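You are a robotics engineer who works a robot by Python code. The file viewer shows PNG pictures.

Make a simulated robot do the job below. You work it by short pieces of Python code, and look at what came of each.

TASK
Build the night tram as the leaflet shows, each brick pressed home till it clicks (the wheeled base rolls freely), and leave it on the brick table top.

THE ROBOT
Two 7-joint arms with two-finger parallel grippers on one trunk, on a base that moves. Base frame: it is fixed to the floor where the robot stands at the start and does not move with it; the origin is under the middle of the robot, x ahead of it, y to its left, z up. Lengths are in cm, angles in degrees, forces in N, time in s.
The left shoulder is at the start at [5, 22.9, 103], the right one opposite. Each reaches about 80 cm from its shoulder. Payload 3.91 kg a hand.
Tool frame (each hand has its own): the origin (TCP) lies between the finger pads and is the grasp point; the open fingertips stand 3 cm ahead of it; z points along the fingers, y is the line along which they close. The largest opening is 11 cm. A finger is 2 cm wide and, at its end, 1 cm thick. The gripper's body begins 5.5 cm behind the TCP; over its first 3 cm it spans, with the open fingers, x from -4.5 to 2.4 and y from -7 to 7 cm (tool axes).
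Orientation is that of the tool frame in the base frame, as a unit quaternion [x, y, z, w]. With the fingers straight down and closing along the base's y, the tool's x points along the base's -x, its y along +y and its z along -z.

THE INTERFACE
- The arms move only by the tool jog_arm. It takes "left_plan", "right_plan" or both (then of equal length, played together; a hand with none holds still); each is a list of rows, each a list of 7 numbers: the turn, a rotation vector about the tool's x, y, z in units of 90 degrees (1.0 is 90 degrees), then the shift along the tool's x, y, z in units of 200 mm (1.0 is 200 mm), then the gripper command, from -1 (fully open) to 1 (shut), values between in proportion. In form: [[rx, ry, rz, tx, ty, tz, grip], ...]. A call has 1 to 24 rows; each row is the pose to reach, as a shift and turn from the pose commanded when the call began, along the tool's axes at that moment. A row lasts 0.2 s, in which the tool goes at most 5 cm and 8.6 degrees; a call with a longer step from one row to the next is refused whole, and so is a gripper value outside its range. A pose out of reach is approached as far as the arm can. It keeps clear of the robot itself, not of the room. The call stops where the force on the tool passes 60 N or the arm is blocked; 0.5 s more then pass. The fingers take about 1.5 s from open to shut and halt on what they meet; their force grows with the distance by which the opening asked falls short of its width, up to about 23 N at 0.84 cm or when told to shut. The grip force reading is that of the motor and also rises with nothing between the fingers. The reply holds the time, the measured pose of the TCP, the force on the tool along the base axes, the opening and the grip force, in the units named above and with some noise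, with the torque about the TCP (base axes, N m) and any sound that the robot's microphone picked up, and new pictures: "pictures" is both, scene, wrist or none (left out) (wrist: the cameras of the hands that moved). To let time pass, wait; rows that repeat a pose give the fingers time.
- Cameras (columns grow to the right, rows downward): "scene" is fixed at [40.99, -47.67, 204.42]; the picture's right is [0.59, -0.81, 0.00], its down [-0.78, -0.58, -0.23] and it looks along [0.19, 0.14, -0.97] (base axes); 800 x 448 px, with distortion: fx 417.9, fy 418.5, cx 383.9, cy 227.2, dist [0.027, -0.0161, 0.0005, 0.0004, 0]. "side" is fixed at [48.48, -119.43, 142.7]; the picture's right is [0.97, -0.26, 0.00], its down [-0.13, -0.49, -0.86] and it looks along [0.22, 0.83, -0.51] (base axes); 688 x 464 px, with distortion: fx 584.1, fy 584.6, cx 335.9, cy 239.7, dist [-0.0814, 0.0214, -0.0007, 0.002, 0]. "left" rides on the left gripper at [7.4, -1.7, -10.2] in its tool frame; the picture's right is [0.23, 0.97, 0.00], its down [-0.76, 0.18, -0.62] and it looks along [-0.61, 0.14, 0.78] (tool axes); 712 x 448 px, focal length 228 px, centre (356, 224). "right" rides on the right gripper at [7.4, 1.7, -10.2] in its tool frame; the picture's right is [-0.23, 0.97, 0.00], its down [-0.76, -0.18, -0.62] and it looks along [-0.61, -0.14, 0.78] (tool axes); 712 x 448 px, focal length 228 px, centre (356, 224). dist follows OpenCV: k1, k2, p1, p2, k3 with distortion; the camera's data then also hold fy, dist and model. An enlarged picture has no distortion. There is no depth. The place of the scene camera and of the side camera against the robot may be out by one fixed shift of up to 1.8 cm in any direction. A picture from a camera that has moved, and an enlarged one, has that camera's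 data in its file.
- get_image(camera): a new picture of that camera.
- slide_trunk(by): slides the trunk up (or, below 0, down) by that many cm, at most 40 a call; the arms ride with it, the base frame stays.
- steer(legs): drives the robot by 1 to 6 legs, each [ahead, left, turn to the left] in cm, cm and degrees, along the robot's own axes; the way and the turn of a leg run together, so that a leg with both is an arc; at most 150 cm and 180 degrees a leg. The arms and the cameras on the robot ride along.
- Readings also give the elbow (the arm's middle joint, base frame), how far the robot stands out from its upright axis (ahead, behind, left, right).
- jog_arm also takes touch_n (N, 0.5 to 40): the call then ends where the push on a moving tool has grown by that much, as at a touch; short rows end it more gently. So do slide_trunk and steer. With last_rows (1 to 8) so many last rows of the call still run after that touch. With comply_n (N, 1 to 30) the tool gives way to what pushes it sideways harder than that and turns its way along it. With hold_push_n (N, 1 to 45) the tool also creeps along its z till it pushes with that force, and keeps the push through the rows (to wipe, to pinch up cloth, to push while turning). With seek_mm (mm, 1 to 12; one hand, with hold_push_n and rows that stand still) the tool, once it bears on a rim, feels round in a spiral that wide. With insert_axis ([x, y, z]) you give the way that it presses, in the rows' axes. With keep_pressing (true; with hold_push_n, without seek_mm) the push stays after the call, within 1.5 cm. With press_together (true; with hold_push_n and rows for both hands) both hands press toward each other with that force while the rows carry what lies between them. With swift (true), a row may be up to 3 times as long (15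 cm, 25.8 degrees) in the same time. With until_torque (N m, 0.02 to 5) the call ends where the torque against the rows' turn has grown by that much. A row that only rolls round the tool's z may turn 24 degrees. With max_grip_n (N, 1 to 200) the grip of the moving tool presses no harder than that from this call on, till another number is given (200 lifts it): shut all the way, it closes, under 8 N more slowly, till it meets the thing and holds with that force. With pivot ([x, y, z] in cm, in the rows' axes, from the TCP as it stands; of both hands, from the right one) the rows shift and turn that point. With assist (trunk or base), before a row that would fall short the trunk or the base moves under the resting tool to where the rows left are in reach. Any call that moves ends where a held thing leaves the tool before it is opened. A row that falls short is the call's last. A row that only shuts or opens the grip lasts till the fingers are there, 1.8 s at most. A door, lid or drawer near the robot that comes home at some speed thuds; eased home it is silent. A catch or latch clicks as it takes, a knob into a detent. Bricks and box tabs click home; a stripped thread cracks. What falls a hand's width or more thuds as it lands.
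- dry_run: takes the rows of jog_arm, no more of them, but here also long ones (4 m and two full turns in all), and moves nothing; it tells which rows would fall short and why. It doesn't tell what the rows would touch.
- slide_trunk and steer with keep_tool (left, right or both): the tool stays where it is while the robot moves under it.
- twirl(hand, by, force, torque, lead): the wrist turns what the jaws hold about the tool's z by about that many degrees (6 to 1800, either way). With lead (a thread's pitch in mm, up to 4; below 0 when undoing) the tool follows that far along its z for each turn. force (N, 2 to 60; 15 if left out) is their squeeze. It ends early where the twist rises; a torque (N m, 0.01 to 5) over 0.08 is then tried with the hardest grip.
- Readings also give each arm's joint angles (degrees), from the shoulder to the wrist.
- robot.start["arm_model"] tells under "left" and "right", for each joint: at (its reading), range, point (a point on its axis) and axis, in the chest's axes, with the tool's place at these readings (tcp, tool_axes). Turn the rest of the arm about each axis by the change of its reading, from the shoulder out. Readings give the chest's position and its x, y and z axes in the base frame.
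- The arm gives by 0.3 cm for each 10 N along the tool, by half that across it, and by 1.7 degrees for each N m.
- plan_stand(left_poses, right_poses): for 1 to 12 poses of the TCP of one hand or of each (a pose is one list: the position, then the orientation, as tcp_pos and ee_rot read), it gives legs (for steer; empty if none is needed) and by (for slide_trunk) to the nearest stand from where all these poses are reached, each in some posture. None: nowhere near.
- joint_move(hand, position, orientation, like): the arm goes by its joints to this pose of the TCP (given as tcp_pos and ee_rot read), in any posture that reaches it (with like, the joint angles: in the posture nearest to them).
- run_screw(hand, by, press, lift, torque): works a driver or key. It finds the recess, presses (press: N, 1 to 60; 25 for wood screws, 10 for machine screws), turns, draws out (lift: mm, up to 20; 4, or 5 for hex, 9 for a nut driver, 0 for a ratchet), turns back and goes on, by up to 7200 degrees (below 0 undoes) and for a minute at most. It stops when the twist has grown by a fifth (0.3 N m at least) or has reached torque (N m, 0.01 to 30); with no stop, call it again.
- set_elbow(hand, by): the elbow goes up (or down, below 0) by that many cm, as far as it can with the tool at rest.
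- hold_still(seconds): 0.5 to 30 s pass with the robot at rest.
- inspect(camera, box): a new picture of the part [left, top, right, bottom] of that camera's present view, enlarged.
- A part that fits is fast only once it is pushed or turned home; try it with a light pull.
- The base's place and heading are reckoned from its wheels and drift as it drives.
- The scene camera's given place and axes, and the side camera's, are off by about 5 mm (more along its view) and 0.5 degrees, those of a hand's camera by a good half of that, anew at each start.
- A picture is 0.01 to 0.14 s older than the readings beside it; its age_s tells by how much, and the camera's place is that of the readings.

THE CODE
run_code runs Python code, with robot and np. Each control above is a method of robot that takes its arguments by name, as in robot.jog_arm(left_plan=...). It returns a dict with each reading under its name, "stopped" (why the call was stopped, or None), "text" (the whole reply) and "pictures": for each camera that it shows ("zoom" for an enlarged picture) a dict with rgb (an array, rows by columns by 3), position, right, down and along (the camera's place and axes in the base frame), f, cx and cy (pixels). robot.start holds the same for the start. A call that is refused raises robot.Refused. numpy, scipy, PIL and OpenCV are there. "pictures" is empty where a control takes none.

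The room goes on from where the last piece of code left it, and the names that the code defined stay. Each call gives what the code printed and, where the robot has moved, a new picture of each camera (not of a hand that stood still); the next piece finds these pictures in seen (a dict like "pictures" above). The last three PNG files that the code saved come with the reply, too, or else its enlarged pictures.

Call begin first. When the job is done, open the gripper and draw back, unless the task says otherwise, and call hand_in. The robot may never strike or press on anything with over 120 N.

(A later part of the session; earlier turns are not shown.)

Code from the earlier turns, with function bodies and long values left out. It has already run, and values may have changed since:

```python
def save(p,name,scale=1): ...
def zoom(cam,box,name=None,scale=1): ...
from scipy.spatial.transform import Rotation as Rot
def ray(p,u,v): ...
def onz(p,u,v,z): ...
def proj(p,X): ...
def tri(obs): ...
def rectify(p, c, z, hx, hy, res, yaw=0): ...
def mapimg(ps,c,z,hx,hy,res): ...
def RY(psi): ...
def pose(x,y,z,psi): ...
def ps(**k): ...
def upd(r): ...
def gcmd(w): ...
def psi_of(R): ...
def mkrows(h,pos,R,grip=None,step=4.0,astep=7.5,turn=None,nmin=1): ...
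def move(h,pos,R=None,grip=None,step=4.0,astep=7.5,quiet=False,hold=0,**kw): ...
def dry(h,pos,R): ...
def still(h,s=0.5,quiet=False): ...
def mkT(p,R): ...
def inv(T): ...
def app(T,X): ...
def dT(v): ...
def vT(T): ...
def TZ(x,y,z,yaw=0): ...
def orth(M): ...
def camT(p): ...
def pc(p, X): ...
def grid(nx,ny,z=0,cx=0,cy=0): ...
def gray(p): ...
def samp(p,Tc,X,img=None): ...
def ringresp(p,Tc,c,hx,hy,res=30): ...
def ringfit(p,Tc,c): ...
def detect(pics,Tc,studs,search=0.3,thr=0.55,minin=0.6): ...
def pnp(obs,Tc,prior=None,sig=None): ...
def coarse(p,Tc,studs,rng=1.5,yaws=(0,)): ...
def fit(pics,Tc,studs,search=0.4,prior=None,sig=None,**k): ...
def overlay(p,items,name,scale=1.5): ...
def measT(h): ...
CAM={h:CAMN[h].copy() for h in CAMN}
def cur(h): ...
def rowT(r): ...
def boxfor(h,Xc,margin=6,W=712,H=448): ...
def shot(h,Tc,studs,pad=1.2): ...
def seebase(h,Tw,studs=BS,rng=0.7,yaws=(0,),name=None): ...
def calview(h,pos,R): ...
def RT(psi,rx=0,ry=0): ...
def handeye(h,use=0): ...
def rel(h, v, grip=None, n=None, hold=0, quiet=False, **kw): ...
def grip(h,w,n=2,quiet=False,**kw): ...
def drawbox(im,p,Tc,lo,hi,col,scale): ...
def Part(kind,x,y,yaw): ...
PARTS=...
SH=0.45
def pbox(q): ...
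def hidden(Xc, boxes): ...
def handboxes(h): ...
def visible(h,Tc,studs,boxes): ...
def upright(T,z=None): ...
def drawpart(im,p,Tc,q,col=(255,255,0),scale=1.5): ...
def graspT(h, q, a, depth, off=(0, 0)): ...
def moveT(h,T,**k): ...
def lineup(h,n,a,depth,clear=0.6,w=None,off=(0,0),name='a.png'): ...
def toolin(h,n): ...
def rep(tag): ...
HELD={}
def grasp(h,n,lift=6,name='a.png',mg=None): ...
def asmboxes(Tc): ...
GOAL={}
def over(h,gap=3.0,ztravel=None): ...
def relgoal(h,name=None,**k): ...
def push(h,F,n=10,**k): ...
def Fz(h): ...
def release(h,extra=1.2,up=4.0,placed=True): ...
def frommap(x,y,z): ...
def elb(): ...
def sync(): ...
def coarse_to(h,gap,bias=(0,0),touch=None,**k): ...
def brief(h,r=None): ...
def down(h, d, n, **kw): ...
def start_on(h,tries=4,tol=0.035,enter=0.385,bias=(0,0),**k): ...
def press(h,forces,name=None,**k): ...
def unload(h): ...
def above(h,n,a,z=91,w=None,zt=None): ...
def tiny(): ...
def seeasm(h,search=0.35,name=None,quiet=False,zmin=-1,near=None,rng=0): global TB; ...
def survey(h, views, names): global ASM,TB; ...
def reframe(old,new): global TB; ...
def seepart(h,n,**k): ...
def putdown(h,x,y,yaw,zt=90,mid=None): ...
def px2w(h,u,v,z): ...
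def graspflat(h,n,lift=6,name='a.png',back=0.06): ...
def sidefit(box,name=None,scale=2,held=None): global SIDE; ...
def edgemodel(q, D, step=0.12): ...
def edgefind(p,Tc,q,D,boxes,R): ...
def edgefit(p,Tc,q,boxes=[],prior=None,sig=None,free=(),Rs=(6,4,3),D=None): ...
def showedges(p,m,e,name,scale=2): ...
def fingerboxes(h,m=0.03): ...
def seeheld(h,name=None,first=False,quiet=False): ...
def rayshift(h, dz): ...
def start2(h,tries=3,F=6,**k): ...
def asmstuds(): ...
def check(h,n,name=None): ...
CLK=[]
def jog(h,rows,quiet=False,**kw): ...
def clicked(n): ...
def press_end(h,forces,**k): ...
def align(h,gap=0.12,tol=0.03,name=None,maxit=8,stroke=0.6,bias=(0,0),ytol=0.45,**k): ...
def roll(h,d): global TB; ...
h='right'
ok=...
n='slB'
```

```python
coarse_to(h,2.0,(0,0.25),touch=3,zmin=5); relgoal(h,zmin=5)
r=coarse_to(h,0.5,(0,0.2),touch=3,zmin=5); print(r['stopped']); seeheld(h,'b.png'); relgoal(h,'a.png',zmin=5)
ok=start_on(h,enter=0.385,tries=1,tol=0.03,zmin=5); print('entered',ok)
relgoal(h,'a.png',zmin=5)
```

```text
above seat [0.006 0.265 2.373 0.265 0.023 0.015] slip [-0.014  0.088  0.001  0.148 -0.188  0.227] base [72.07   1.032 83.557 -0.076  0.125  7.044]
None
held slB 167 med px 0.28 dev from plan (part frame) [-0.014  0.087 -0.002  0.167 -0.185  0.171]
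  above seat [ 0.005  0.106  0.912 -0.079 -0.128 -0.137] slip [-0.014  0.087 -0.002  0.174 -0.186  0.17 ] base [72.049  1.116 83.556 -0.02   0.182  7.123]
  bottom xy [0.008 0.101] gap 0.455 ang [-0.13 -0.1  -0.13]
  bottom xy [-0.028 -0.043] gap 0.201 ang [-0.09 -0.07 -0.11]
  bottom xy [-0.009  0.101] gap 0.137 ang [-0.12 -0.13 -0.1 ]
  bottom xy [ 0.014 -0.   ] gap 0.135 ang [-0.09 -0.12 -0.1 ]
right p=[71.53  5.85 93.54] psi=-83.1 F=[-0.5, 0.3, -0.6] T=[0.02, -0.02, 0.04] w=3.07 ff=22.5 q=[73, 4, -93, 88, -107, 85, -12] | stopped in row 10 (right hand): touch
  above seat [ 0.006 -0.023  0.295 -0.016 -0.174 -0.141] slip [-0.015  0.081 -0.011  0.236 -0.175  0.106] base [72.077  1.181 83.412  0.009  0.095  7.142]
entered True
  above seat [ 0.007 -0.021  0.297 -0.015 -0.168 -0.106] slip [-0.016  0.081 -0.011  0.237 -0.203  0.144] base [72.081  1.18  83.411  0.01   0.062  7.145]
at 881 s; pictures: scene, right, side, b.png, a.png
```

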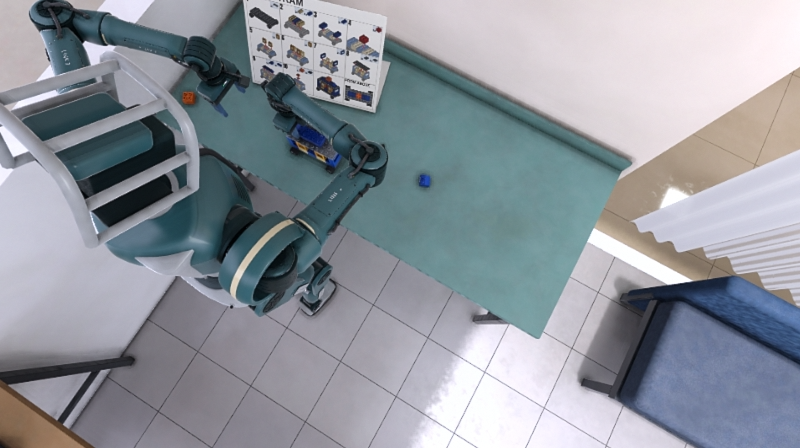

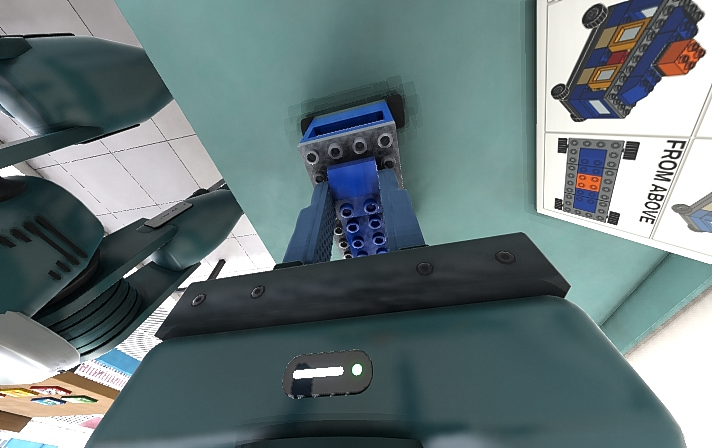

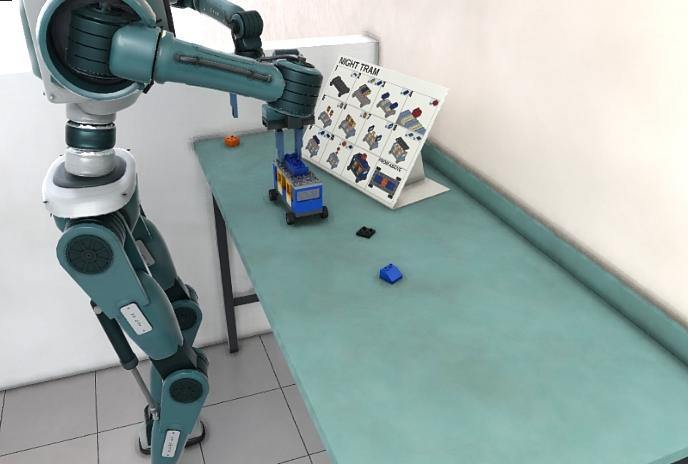

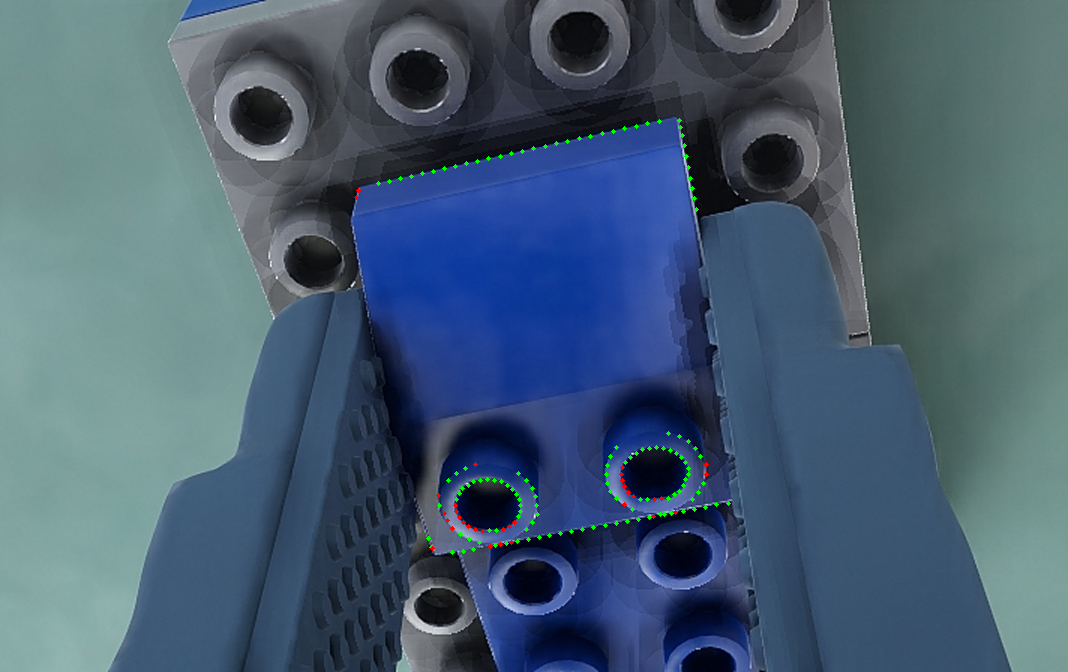

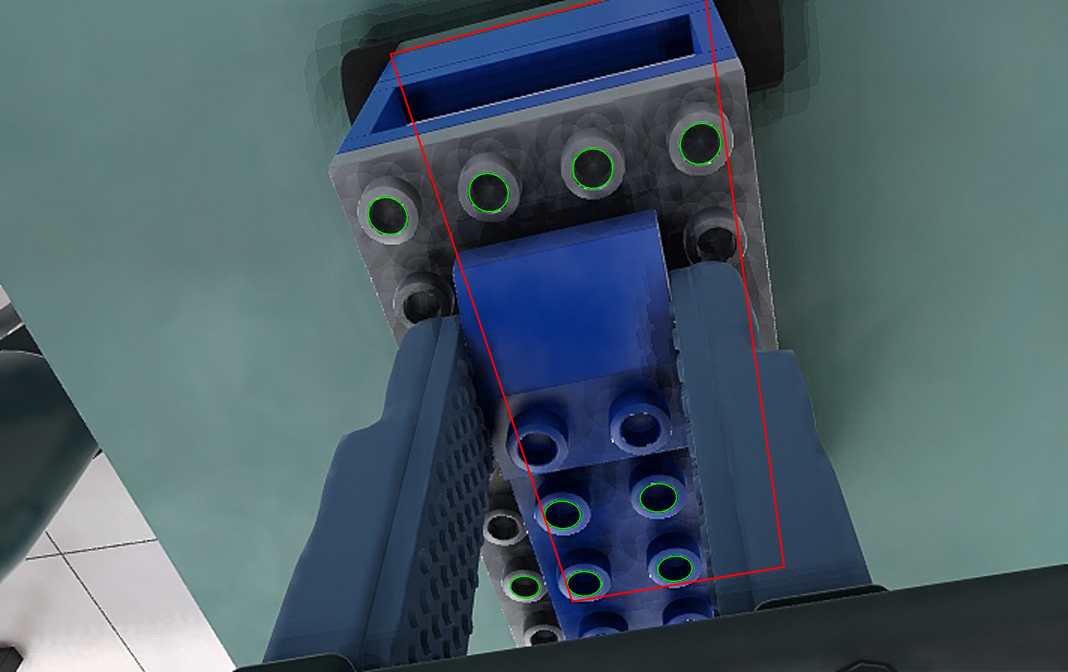

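```python
ok=press_end(h,[11,14,18],zmin=5); print(ok)
if ok:
    release(h,extra=1.2,up=4); check(h,n,'a.png'); zoom('side',[265,130,350,225],'b.png')
```

```text
right p=[71.47  5.94 93.42] psi=-83.1 F=[0.5, -0.2, 10.4] T=[-0.07, 0.08, -0.02] w=3.07 ff=22.6 q=[72, 4, -93, 88, -107, 85, -12] | heard: click
  above seat [ 0.006 -0.035 -0.02   0.205 -0.227 -0.128] slip [-0.017  0.071 -0.026  0.305 -0.17   0.092] base [72.005  1.277 83.591  0.015  0.143  7.115]
CLICK at 11
True
  unloaded F [-0.4, -0.4, 2.6]
right p=[71.58  5.94 97.21] psi=-83.0 F=[-0.2, -0.3, 0.8] T=[0.01, 0.01, -0.02] w=4.46 ff=0.0 q=[76, 4, -90, 90, -104, 89, -11]
asm 27 / 27 e 0.0064 0.0166 world [72.133  1.232 83.58   0.124 -0.176  7.134] moved [ 0.122 -0.061 -0.011  0.019]
  seat of slB [ 0.006 -0.015  0.002 -0.035  0.081 -0.033] 2
at 887 s; pictures: scene, right, side, a.png, b.png
```

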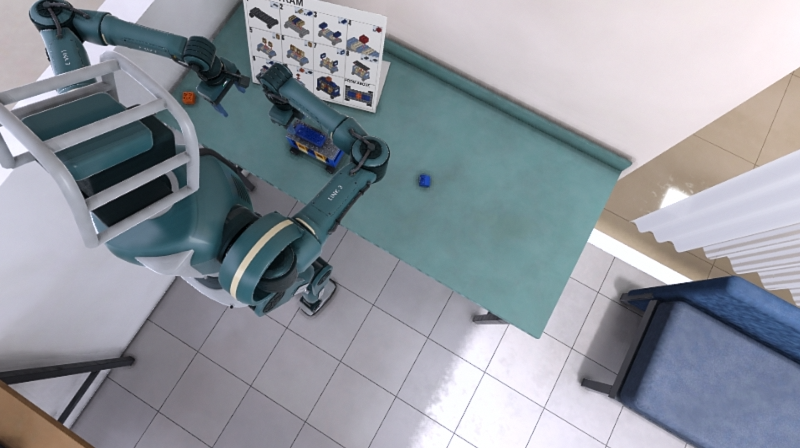

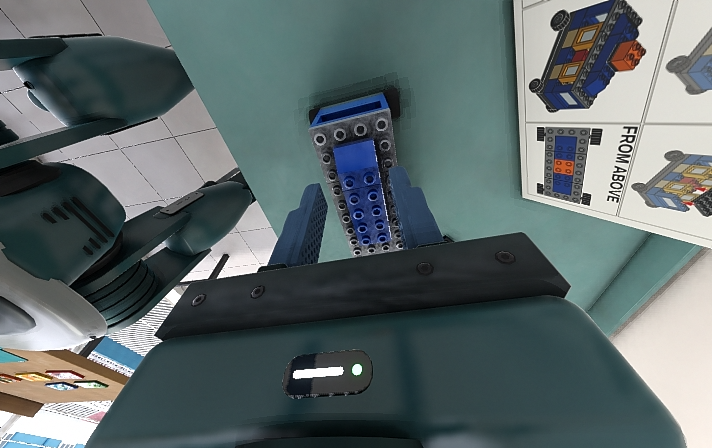

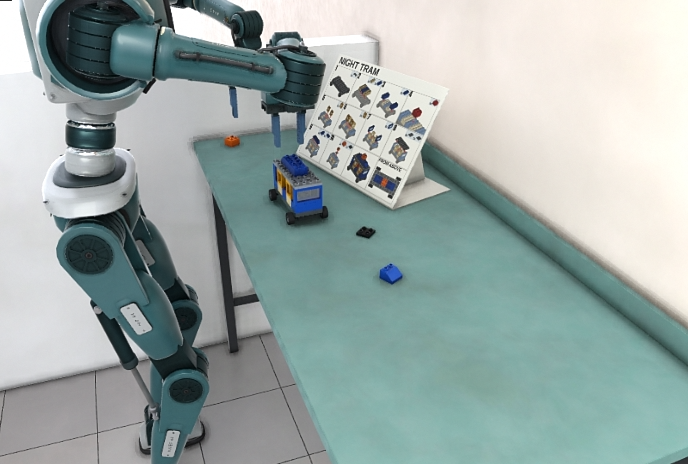

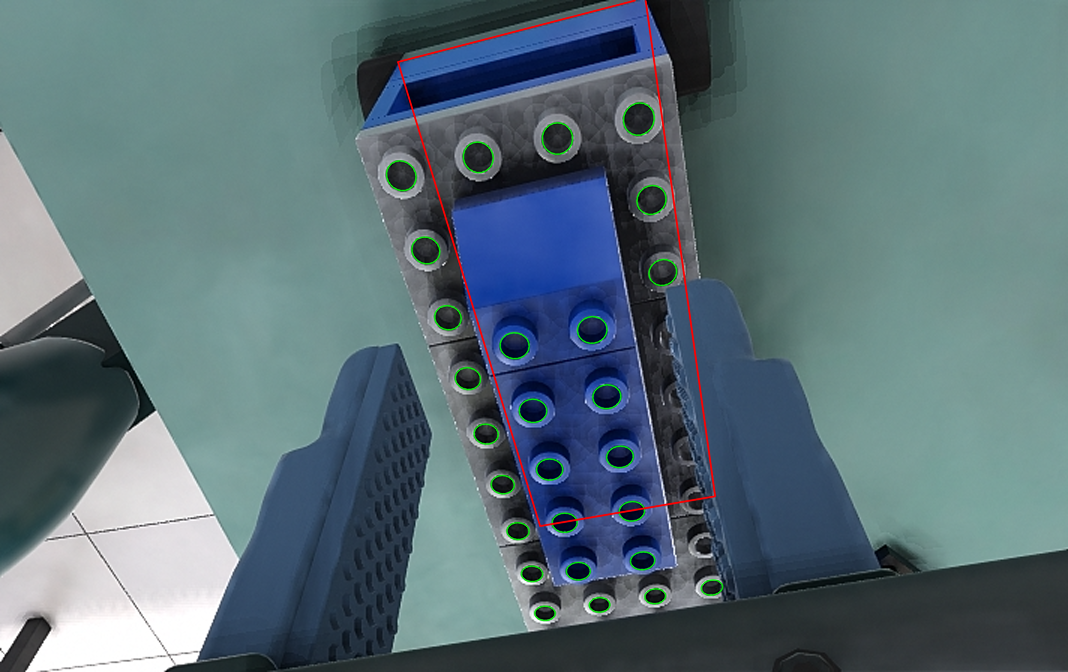

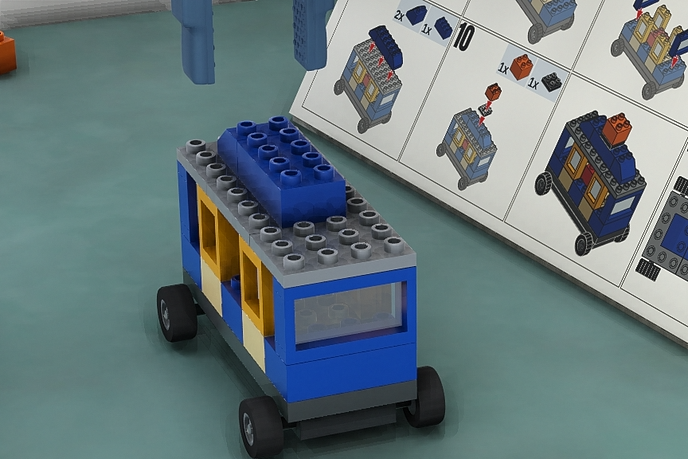

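```python
n='slA'
move(h,[71.6,5.9,99],-83,quiet=True)
move(h,[74,-14,99],-75,quiet=True,step=3,astep=6)
above(h,n,90,z=91,zt=99,w=4.8)
lineup(h,n,90,1.15,clear=0.9,w=4.8,name='a.png')
```

```text
right p=[ 83.26 -32.03  90.88] psi=-59.7 F=[0.5, -0.4, 0.2] T=[-0.04, -0.02, -0.03] w=4.77 ff=0.0 q=[71, 50, -88, 80, -100, 75, -88]
slA n 2 / 2 e 0.0008 world [  83.313  -31.907   82.311   -0.003    0.    -149.55 ]
  err [ 0.045  0.049 -0.012 -0.028 -0.05  -0.126]
right p=[ 83.29 -32.09  86.16] psi=-59.7 F=[-0.1, 0.0, 0.0] T=[0.0, 0.0, 0.03] w=4.77 ff=0.1 q=[68, 47, -91, 75, -101, 69, -90]
at 894 s; pictures: scene, right, side, a.png
```

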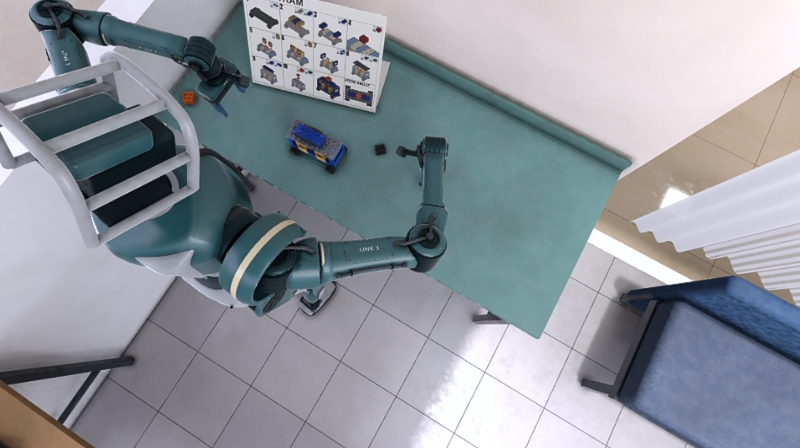

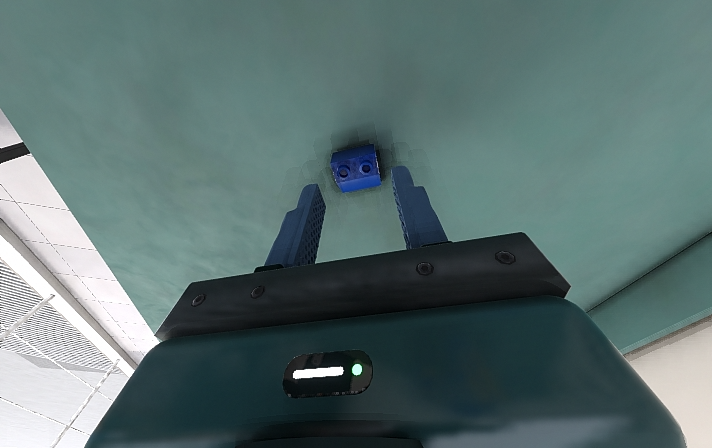

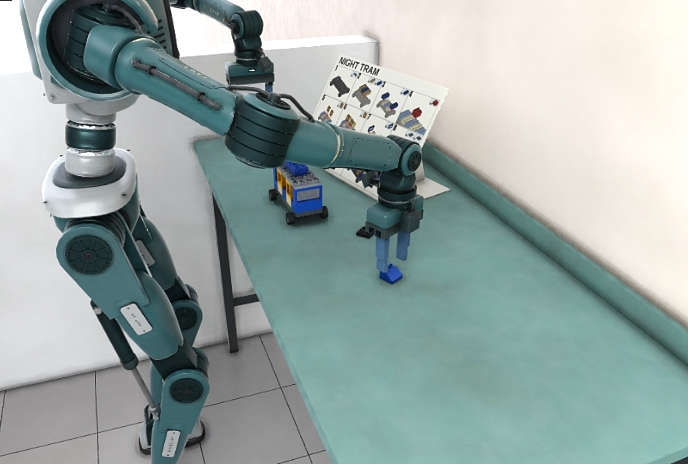

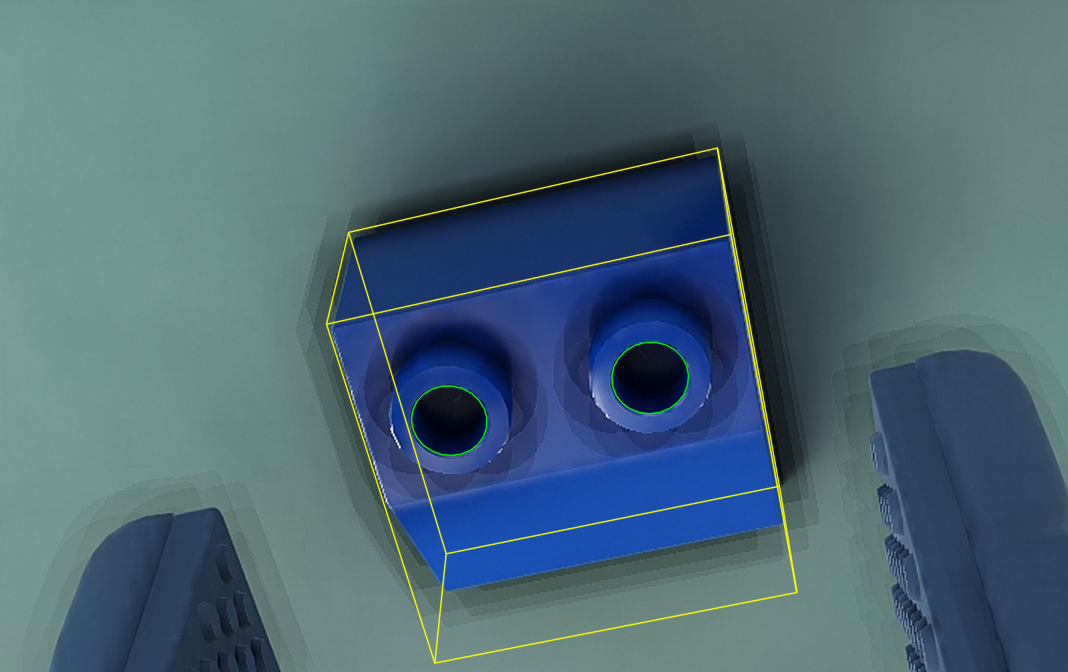

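```python
grasp(h,n,lift=6,name='b.png')
GOAL[n]=TZ(0,-4.8,8.32,180)
over(h,3.2,ztravel=99)
seeheld(h,'c.png'); seeasm(h,search=0.55,zmin=5,name='a.png')
```

```text
right p=[ 83.47 -32.02  83.7 ] psi=-59.7 F=[0.3, 0.9, 0.1] T=[0.01, -0.02, 0.01] w=4.77 ff=0.1 q=[65, 45, -92, 72, -101, 66, -91]
  before closing [ 0.057  0.026 -0.012  0.039 -0.01   0.161]
right p=[ 83.47 -32.03  83.7 ] psi=-59.7 F=[-0.5, -0.3, -0.2] T=[-0.01, 0.03, 0.01] w=3.07 ff=23.0 q=[65, 45, -92, 72, -101, 66, -91]
right p=[ 83.47 -32.03  83.7 ] psi=-59.7 F=[0.0, -0.2, 0.6] T=[-0.01, 0.02, 0.0] w=3.07 ff=22.8 q=[65, 45, -92, 72, -101, 66, -91]
right p=[ 83.25 -31.92  89.69] psi=-59.7 F=[1.0, -0.9, 0.1] T=[-0.01, -0.02, 0.01] w=3.07 ff=22.9 q=[71, 49, -90, 79, -100, 73, -88]
held slA 198 med px 0.44 dev from plan (part frame) [ 0.023  0.044 -0.035  0.22   0.021 -0.233]
right p=[72.67 -3.47 97.04] psi=-82.3 F=[-0.2, 0.3, 0.5] T=[-0.01, -0.01, -0.02] w=3.07 ff=22.9 q=[76, 21, -90, 102, -104, 88, -17]
held slA 199 med px 0.35 dev from plan (part frame) [ 0.021  0.046 -0.04   0.2   -0.089 -0.144]
asm 22 / 22 e 0.0102 0.0263 world [72.196  1.206 83.541  0.16  -0.071  6.794] moved [ 0.059 -0.034 -0.039 -0.34 ]
at 903 s; pictures: scene, right, side, b.png, c.png, a.png
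```

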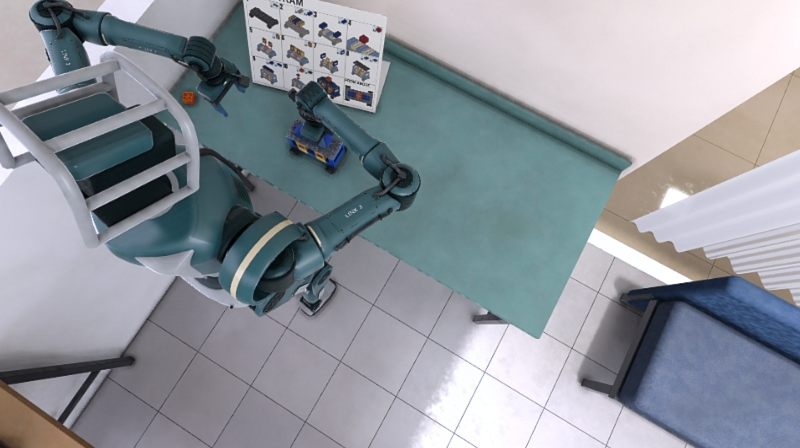

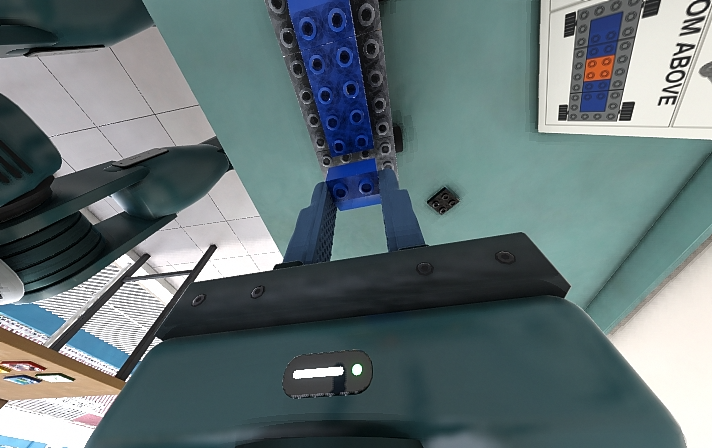

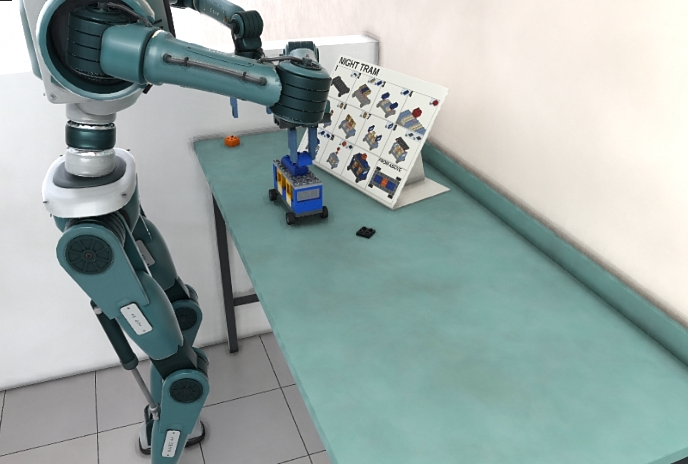

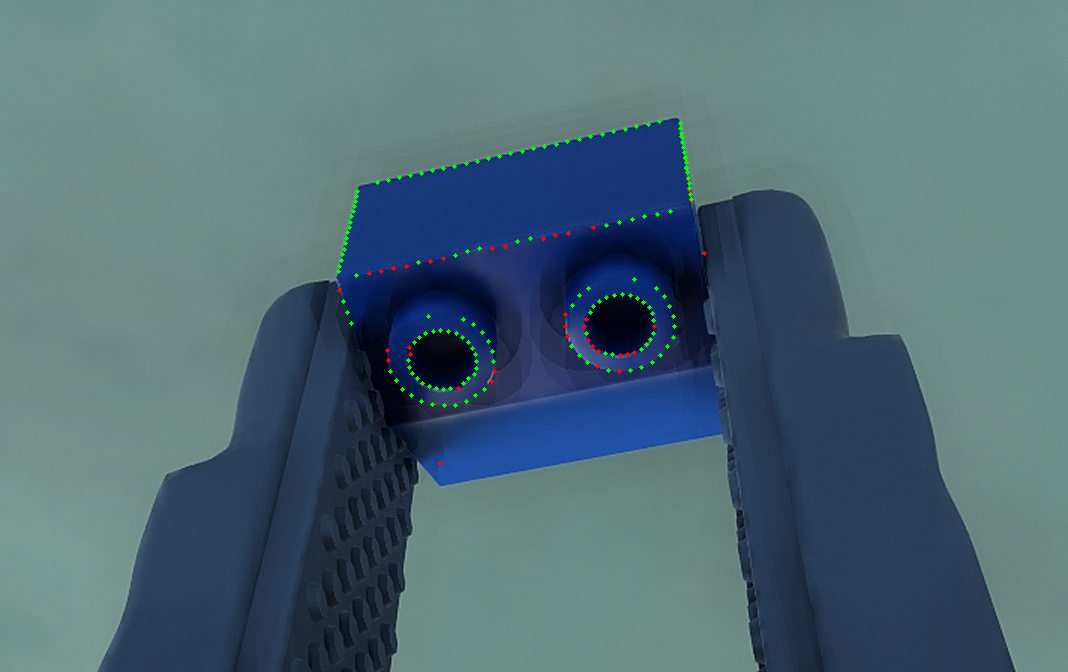

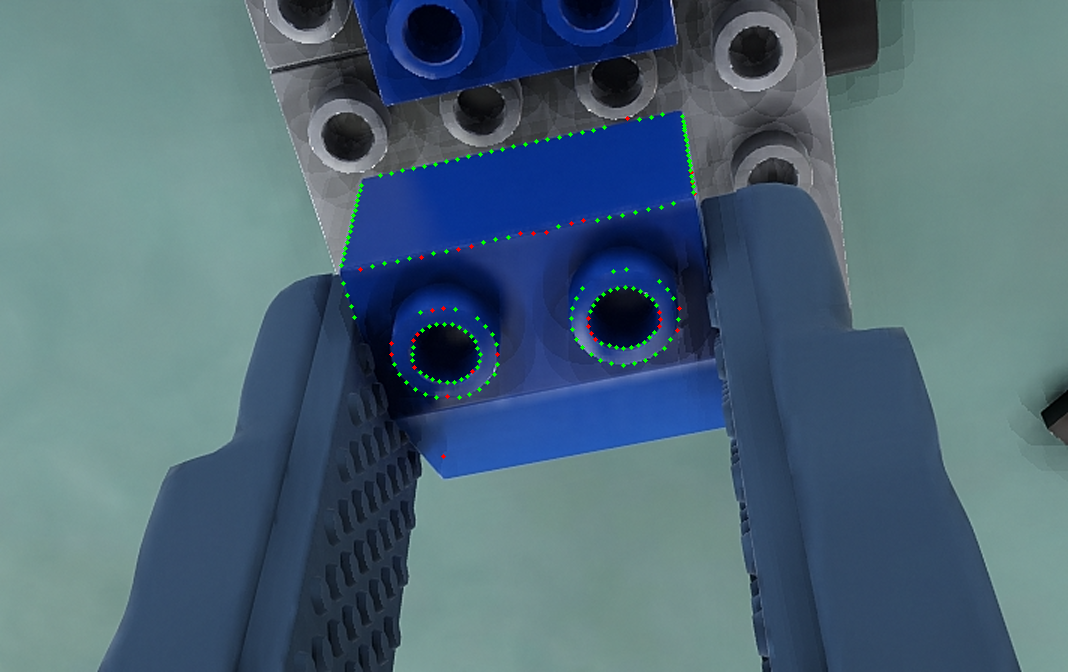

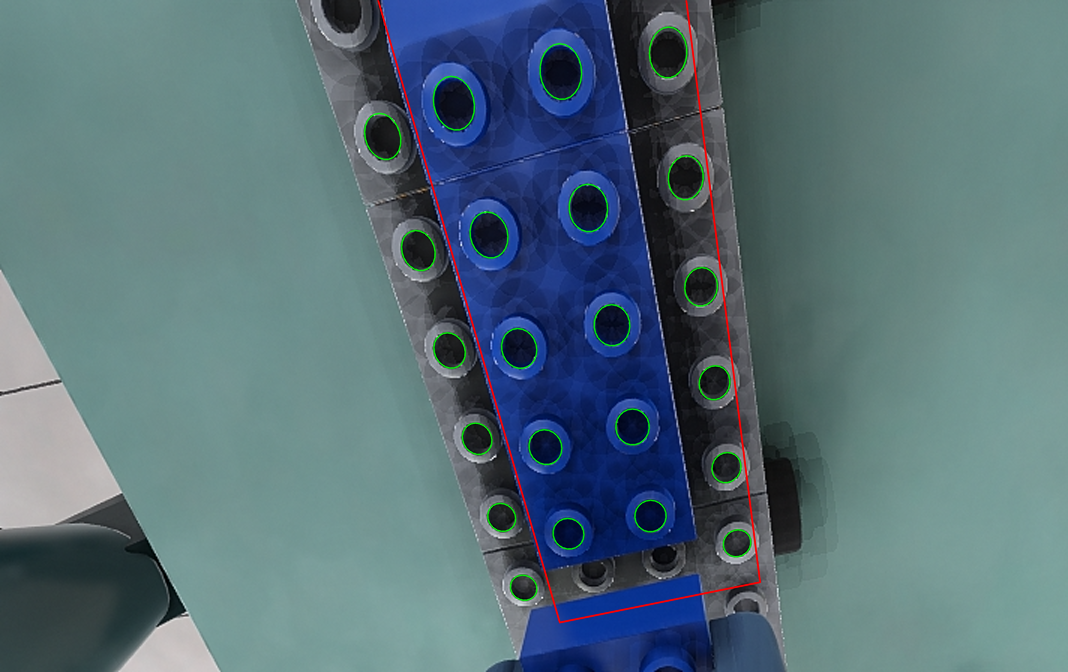

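```python
coarse_to(h,2.0,(0,0.25),touch=3,zmin=5); relgoal(h,zmin=5)
r=coarse_to(h,0.5,(0,0.2),touch=3,zmin=5); print(r['stopped']); seeheld(h,'b.png'); relgoal(h,'a.png',zmin=5)
ok=start_on(h,enter=0.385,tries=1,tol=0.03,zmin=5); print('entered',ok)
relgoal(h,'a.png',zmin=5)
```

```text
above seat [-0.005  0.246  2.487 -0.186  0.182  0.006] slip [ 0.02   0.042 -0.036  0.177 -0.187 -0.13 ] base [72.157  1.144 83.46  -0.043  0.144  6.877]
None
held slA 201 med px 0.65 dev from plan (part frame) [-0.003 -0.041  0.148  2.663 -0.085 -0.264]
  above seat [-0.028  0.21   1.107  2.29   0.252 -0.061] slip [-0.005 -0.035  0.135  2.607 -0.108 -0.188] base [72.107  1.213 83.465 -0.162  0.246  6.913]
  bottom xy [-0.039  0.303] gap 0.663 ang [ 2.29  0.23 -0.09]
  bottom xy [0.012 0.035] gap 0.094 ang [ 0.08 -0.32 -0.26]
  bottom xy [0.061 0.07 ] gap 0.132 ang [ 0.09 -0.35 -0.28]
  bottom xy [-0.016  0.055] gap 0.031 ang [ 0.08 -0.32 -0.26]
  bottom xy [0.019 0.016] gap 0.191 ang [ 0.12 -0.4  -0.14]
right p=[72.79 -3.54 93.5 ] psi=-82.9 F=[-1.0, -0.8, 0.2] T=[0.03, -0.02, 0.0] w=3.07 ff=22.7 q=[72, 22, -91, 100, -107, 83, -18] | stopped in row 8 (right hand): touch
  above seat [-0.029  0.059  0.366 -1.766 -0.309 -0.23 ] slip [ 0.002 -0.027  0.085  0.783 -0.003 -0.238] base [72.155  1.365 83.4   -0.013 -0.052  7.049]
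entered True
  above seat [-0.028  0.058  0.366 -1.705 -0.312 -0.232] slip [ 0.002 -0.027  0.085  0.848 -0.012 -0.237] base [72.154  1.363 83.4   -0.018 -0.046  7.053]
at 916 s; pictures: scene, right, side, b.png, a.png
```

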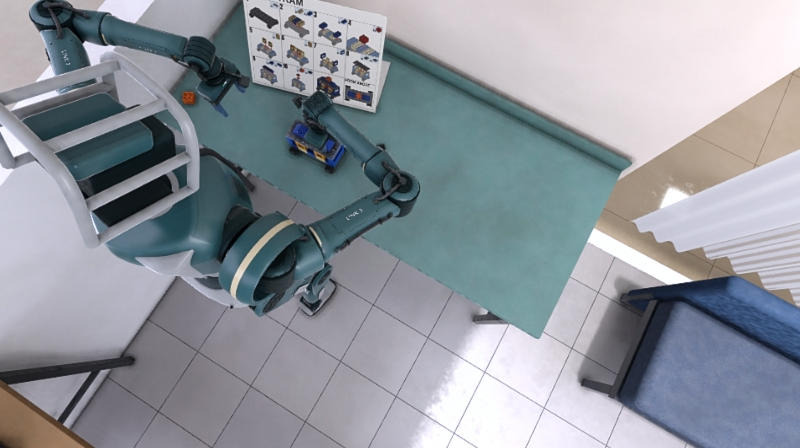

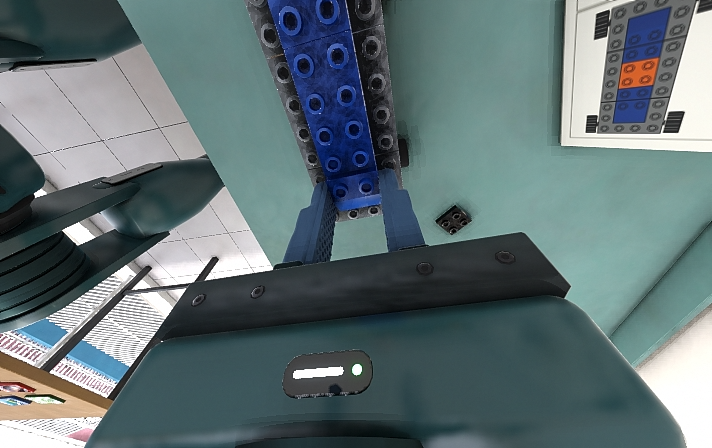

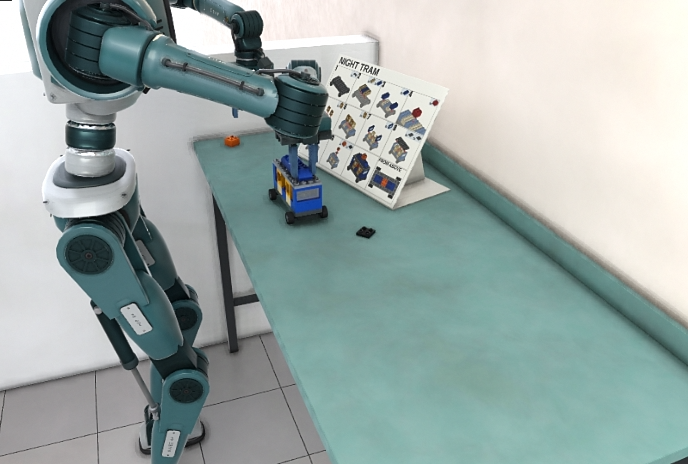

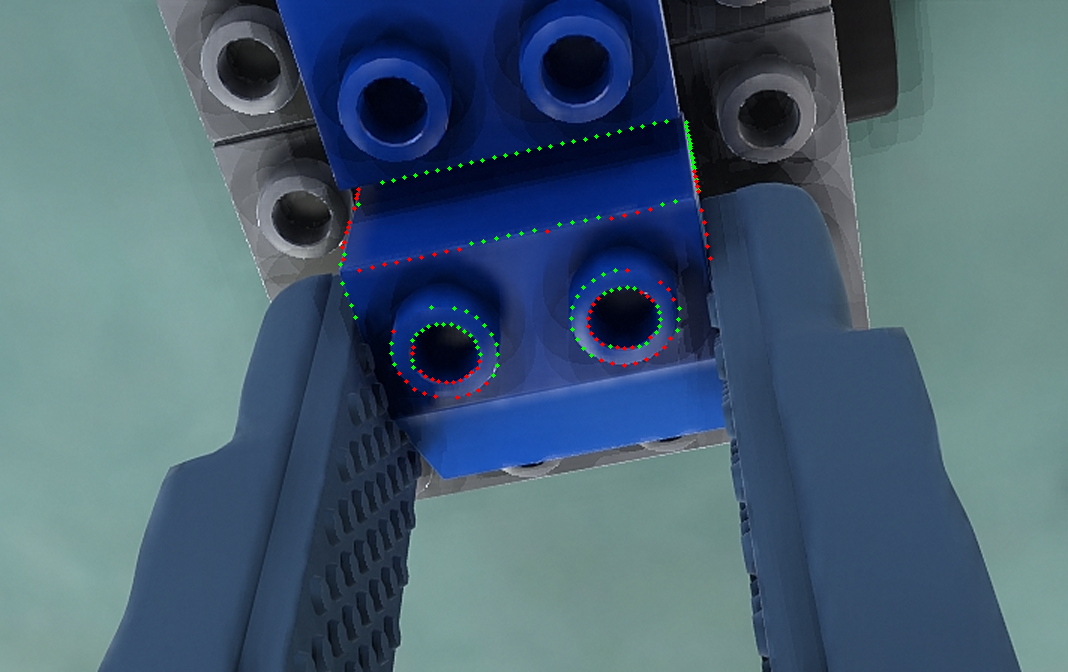

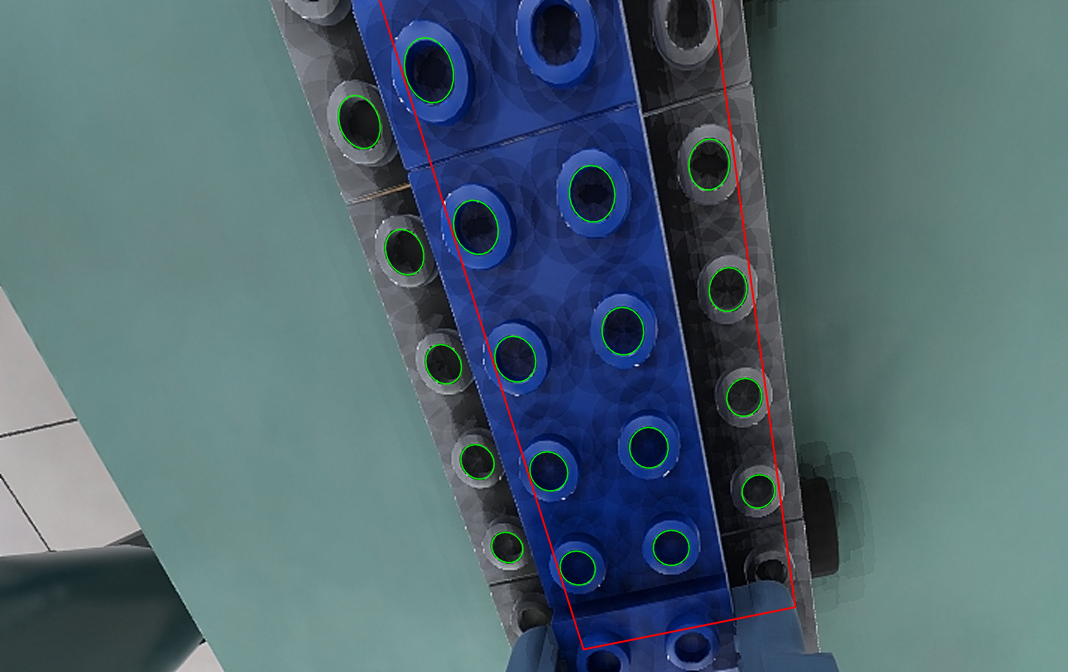

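```python
q=PARTS[n]
def Tv(v):
    T=np.eye(4);T[:3,:3]=Rot.from_rotvec(np.radians(v[3:])).as_matrix();T[:3,3]=v[:3];return T
Tgood=inv(q['G'])@Tv(np.array([0.021,0.045,-0.038,0.19,-0.09,-0.16]))
print(vT(q['G']@Tgood))
HELD[h]=(n,Tgood)
seeheld_full=seeheld
FROZ={}
def seeheld(h,name=None,first=False,quiet=False):
    n,Tt=HELD[h]
    if n not in FROZ: return seeheld_full(h,name,first,quiet)
    q=PARTS[n];Tc=inv(CAM[h])@FROZ[n]
    p=shot(h,Tc,np.vstack([grid(q['nx'],q['ny']),grid(q['nx'],q['ny'],-q['h']-SH)]),pad=1.3)
    T2,obs,e=fit([p],Tc,q['studs'],search=0.35,prior=Tc,sig=[.01,.01,.01,.2,.2,1.0],minin=0.45)
    if T2 is None: raise RuntimeError('held part not found')
    print('   stud check vs frozen',vT(inv(FROZ[n])@CAM[h]@T2))
    if name: overlay(p,[(Tc,q['studs'],obs,(0,255,0))],name)
    HELD[h]=(n,FROZ[n]);return FROZ[n]
FROZ[n]=Tgood
seeheld(h,'b.png');relgoal(h,'a.png',zmin=5)
zoom('side',[280,150,335,205],'c.png')
```

```text
[ 0.021  0.045 -0.038  0.19  -0.09  -0.16 ]
   stud check vs frozen [ 0.003 -0.004 -0.002  0.009  0.005  0.044]
   stud check vs frozen [ 0.003 -0.004 -0.002  0.009  0.006  0.04 ]
  above seat [-0.008  0.124  0.24  -2.361 -0.386 -0.152] slip [ 0.021  0.045 -0.038  0.19  -0.09  -0.16 ] base [72.154  1.363 83.4   -0.016 -0.044  7.05 ]
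at 916 s; pictures: b.png, a.png, c.png
```

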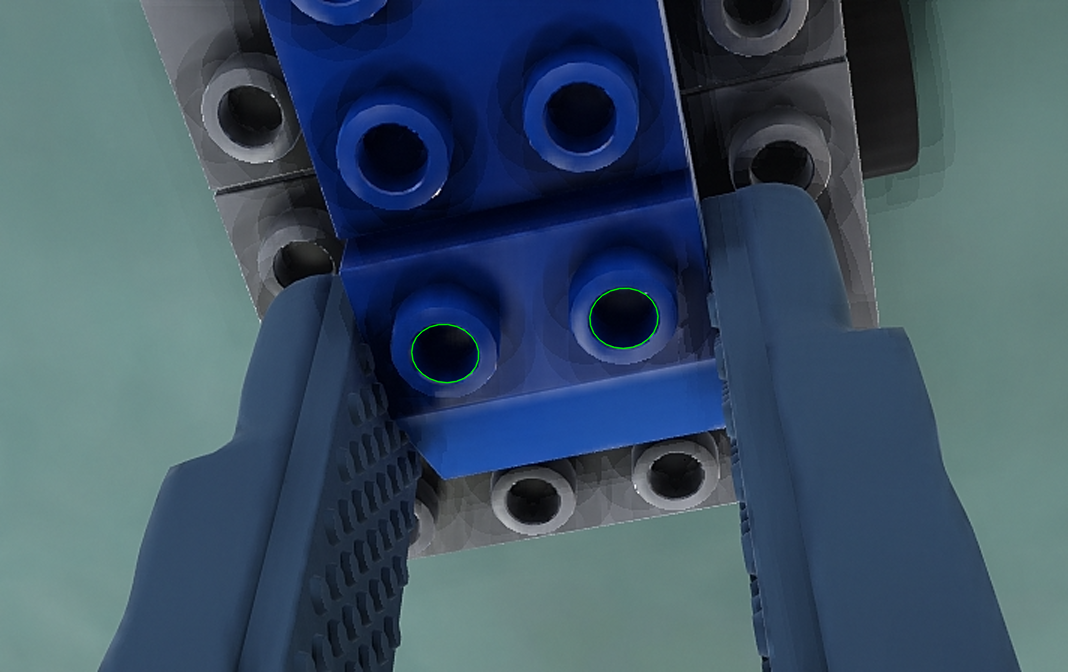

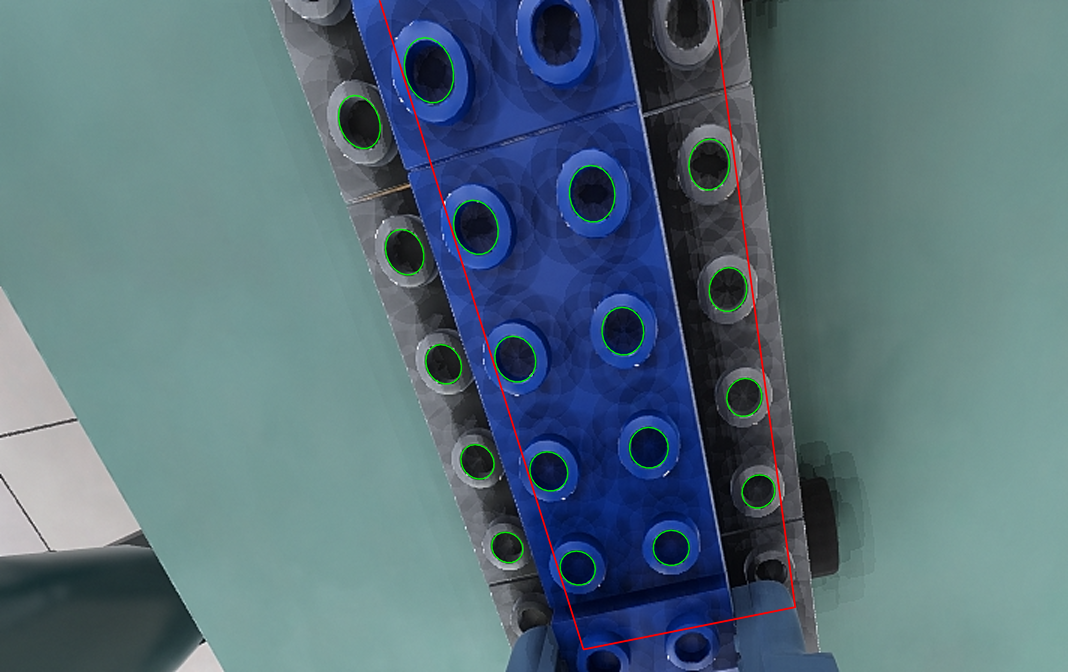

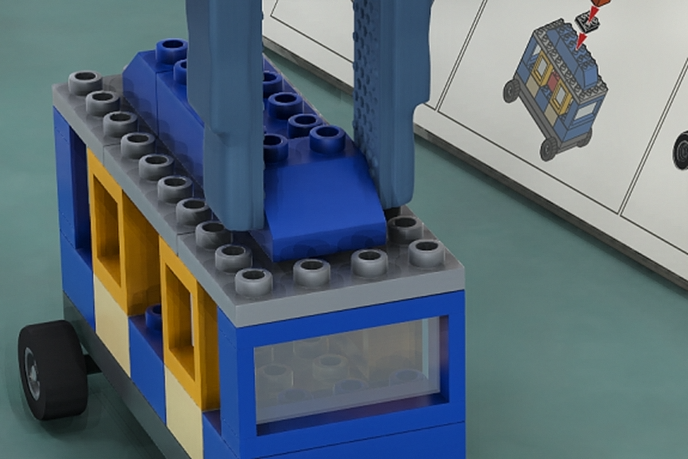

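```python
Bt=seeasm(h,quiet=True,zmin=5);Tt=HELD[h][1]
v=vT(Bt@GOAL[n]@TZ(0,0.02,0.31)@inv(Tt));print(v)
rel(h,v,n=6,hold=2,touch_n=6)
e=relgoal(h,zmin=5)
if abs(e[3])<0.9 and e[2]<0.39:
    ok=press_end(h,[11,14,18],zmin=5); print(ok)
relgoal(h,'a.png',zmin=5)
```

```text
[ 0.17  -0.019 -0.062 -0.382 -2.361 -0.159]
right p=[72.65 -3.36 93.6 ] psi=-83.0 F=[-0.2, 0.0, 0.5] T=[0.04, -0.02, -0.02] w=3.07 ff=23.2 q=[72, 21, -92, 100, -108, 85, -17]
   stud check vs frozen [ 0.003 -0.004 -0.002  0.009  0.006  0.057]
  above seat [ 0.016  0.042  0.263 -0.212  0.113 -0.158] slip [ 0.021  0.045 -0.038  0.19  -0.09  -0.16 ] base [72.122  1.363 83.439 -0.198  0.044  7.149]
right p=[72.59 -3.36 93.46] psi=-82.9 F=[-1.2, -0.3, 10.0] T=[-0.03, 0.07, -0.02] w=3.07 ff=23.1 q=[72, 21, -92, 100, -108, 84, -17] | heard: click
   stud check vs frozen [ 0.003 -0.004 -0.002  0.009  0.007  0.07 ]
  above seat [ 0.013  0.045 -0.045 -0.298  0.229 -0.13 ] slip [ 0.021  0.045 -0.038  0.19  -0.09  -0.16 ] base [72.008  1.414 83.645 -0.02  -0.036  7.027]
CLICK at 11
True
   stud check vs frozen [ 0.003 -0.004 -0.002  0.009  0.007  0.071]
  above seat [ 0.014  0.045 -0.039 -0.304  0.255 -0.154] slip [ 0.021  0.045 -0.038  0.19  -0.09  -0.16 ] base [72.004  1.413 83.638 -0.027 -0.009  7.05 ]
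at 919 s; pictures: scene, side, a.png
```

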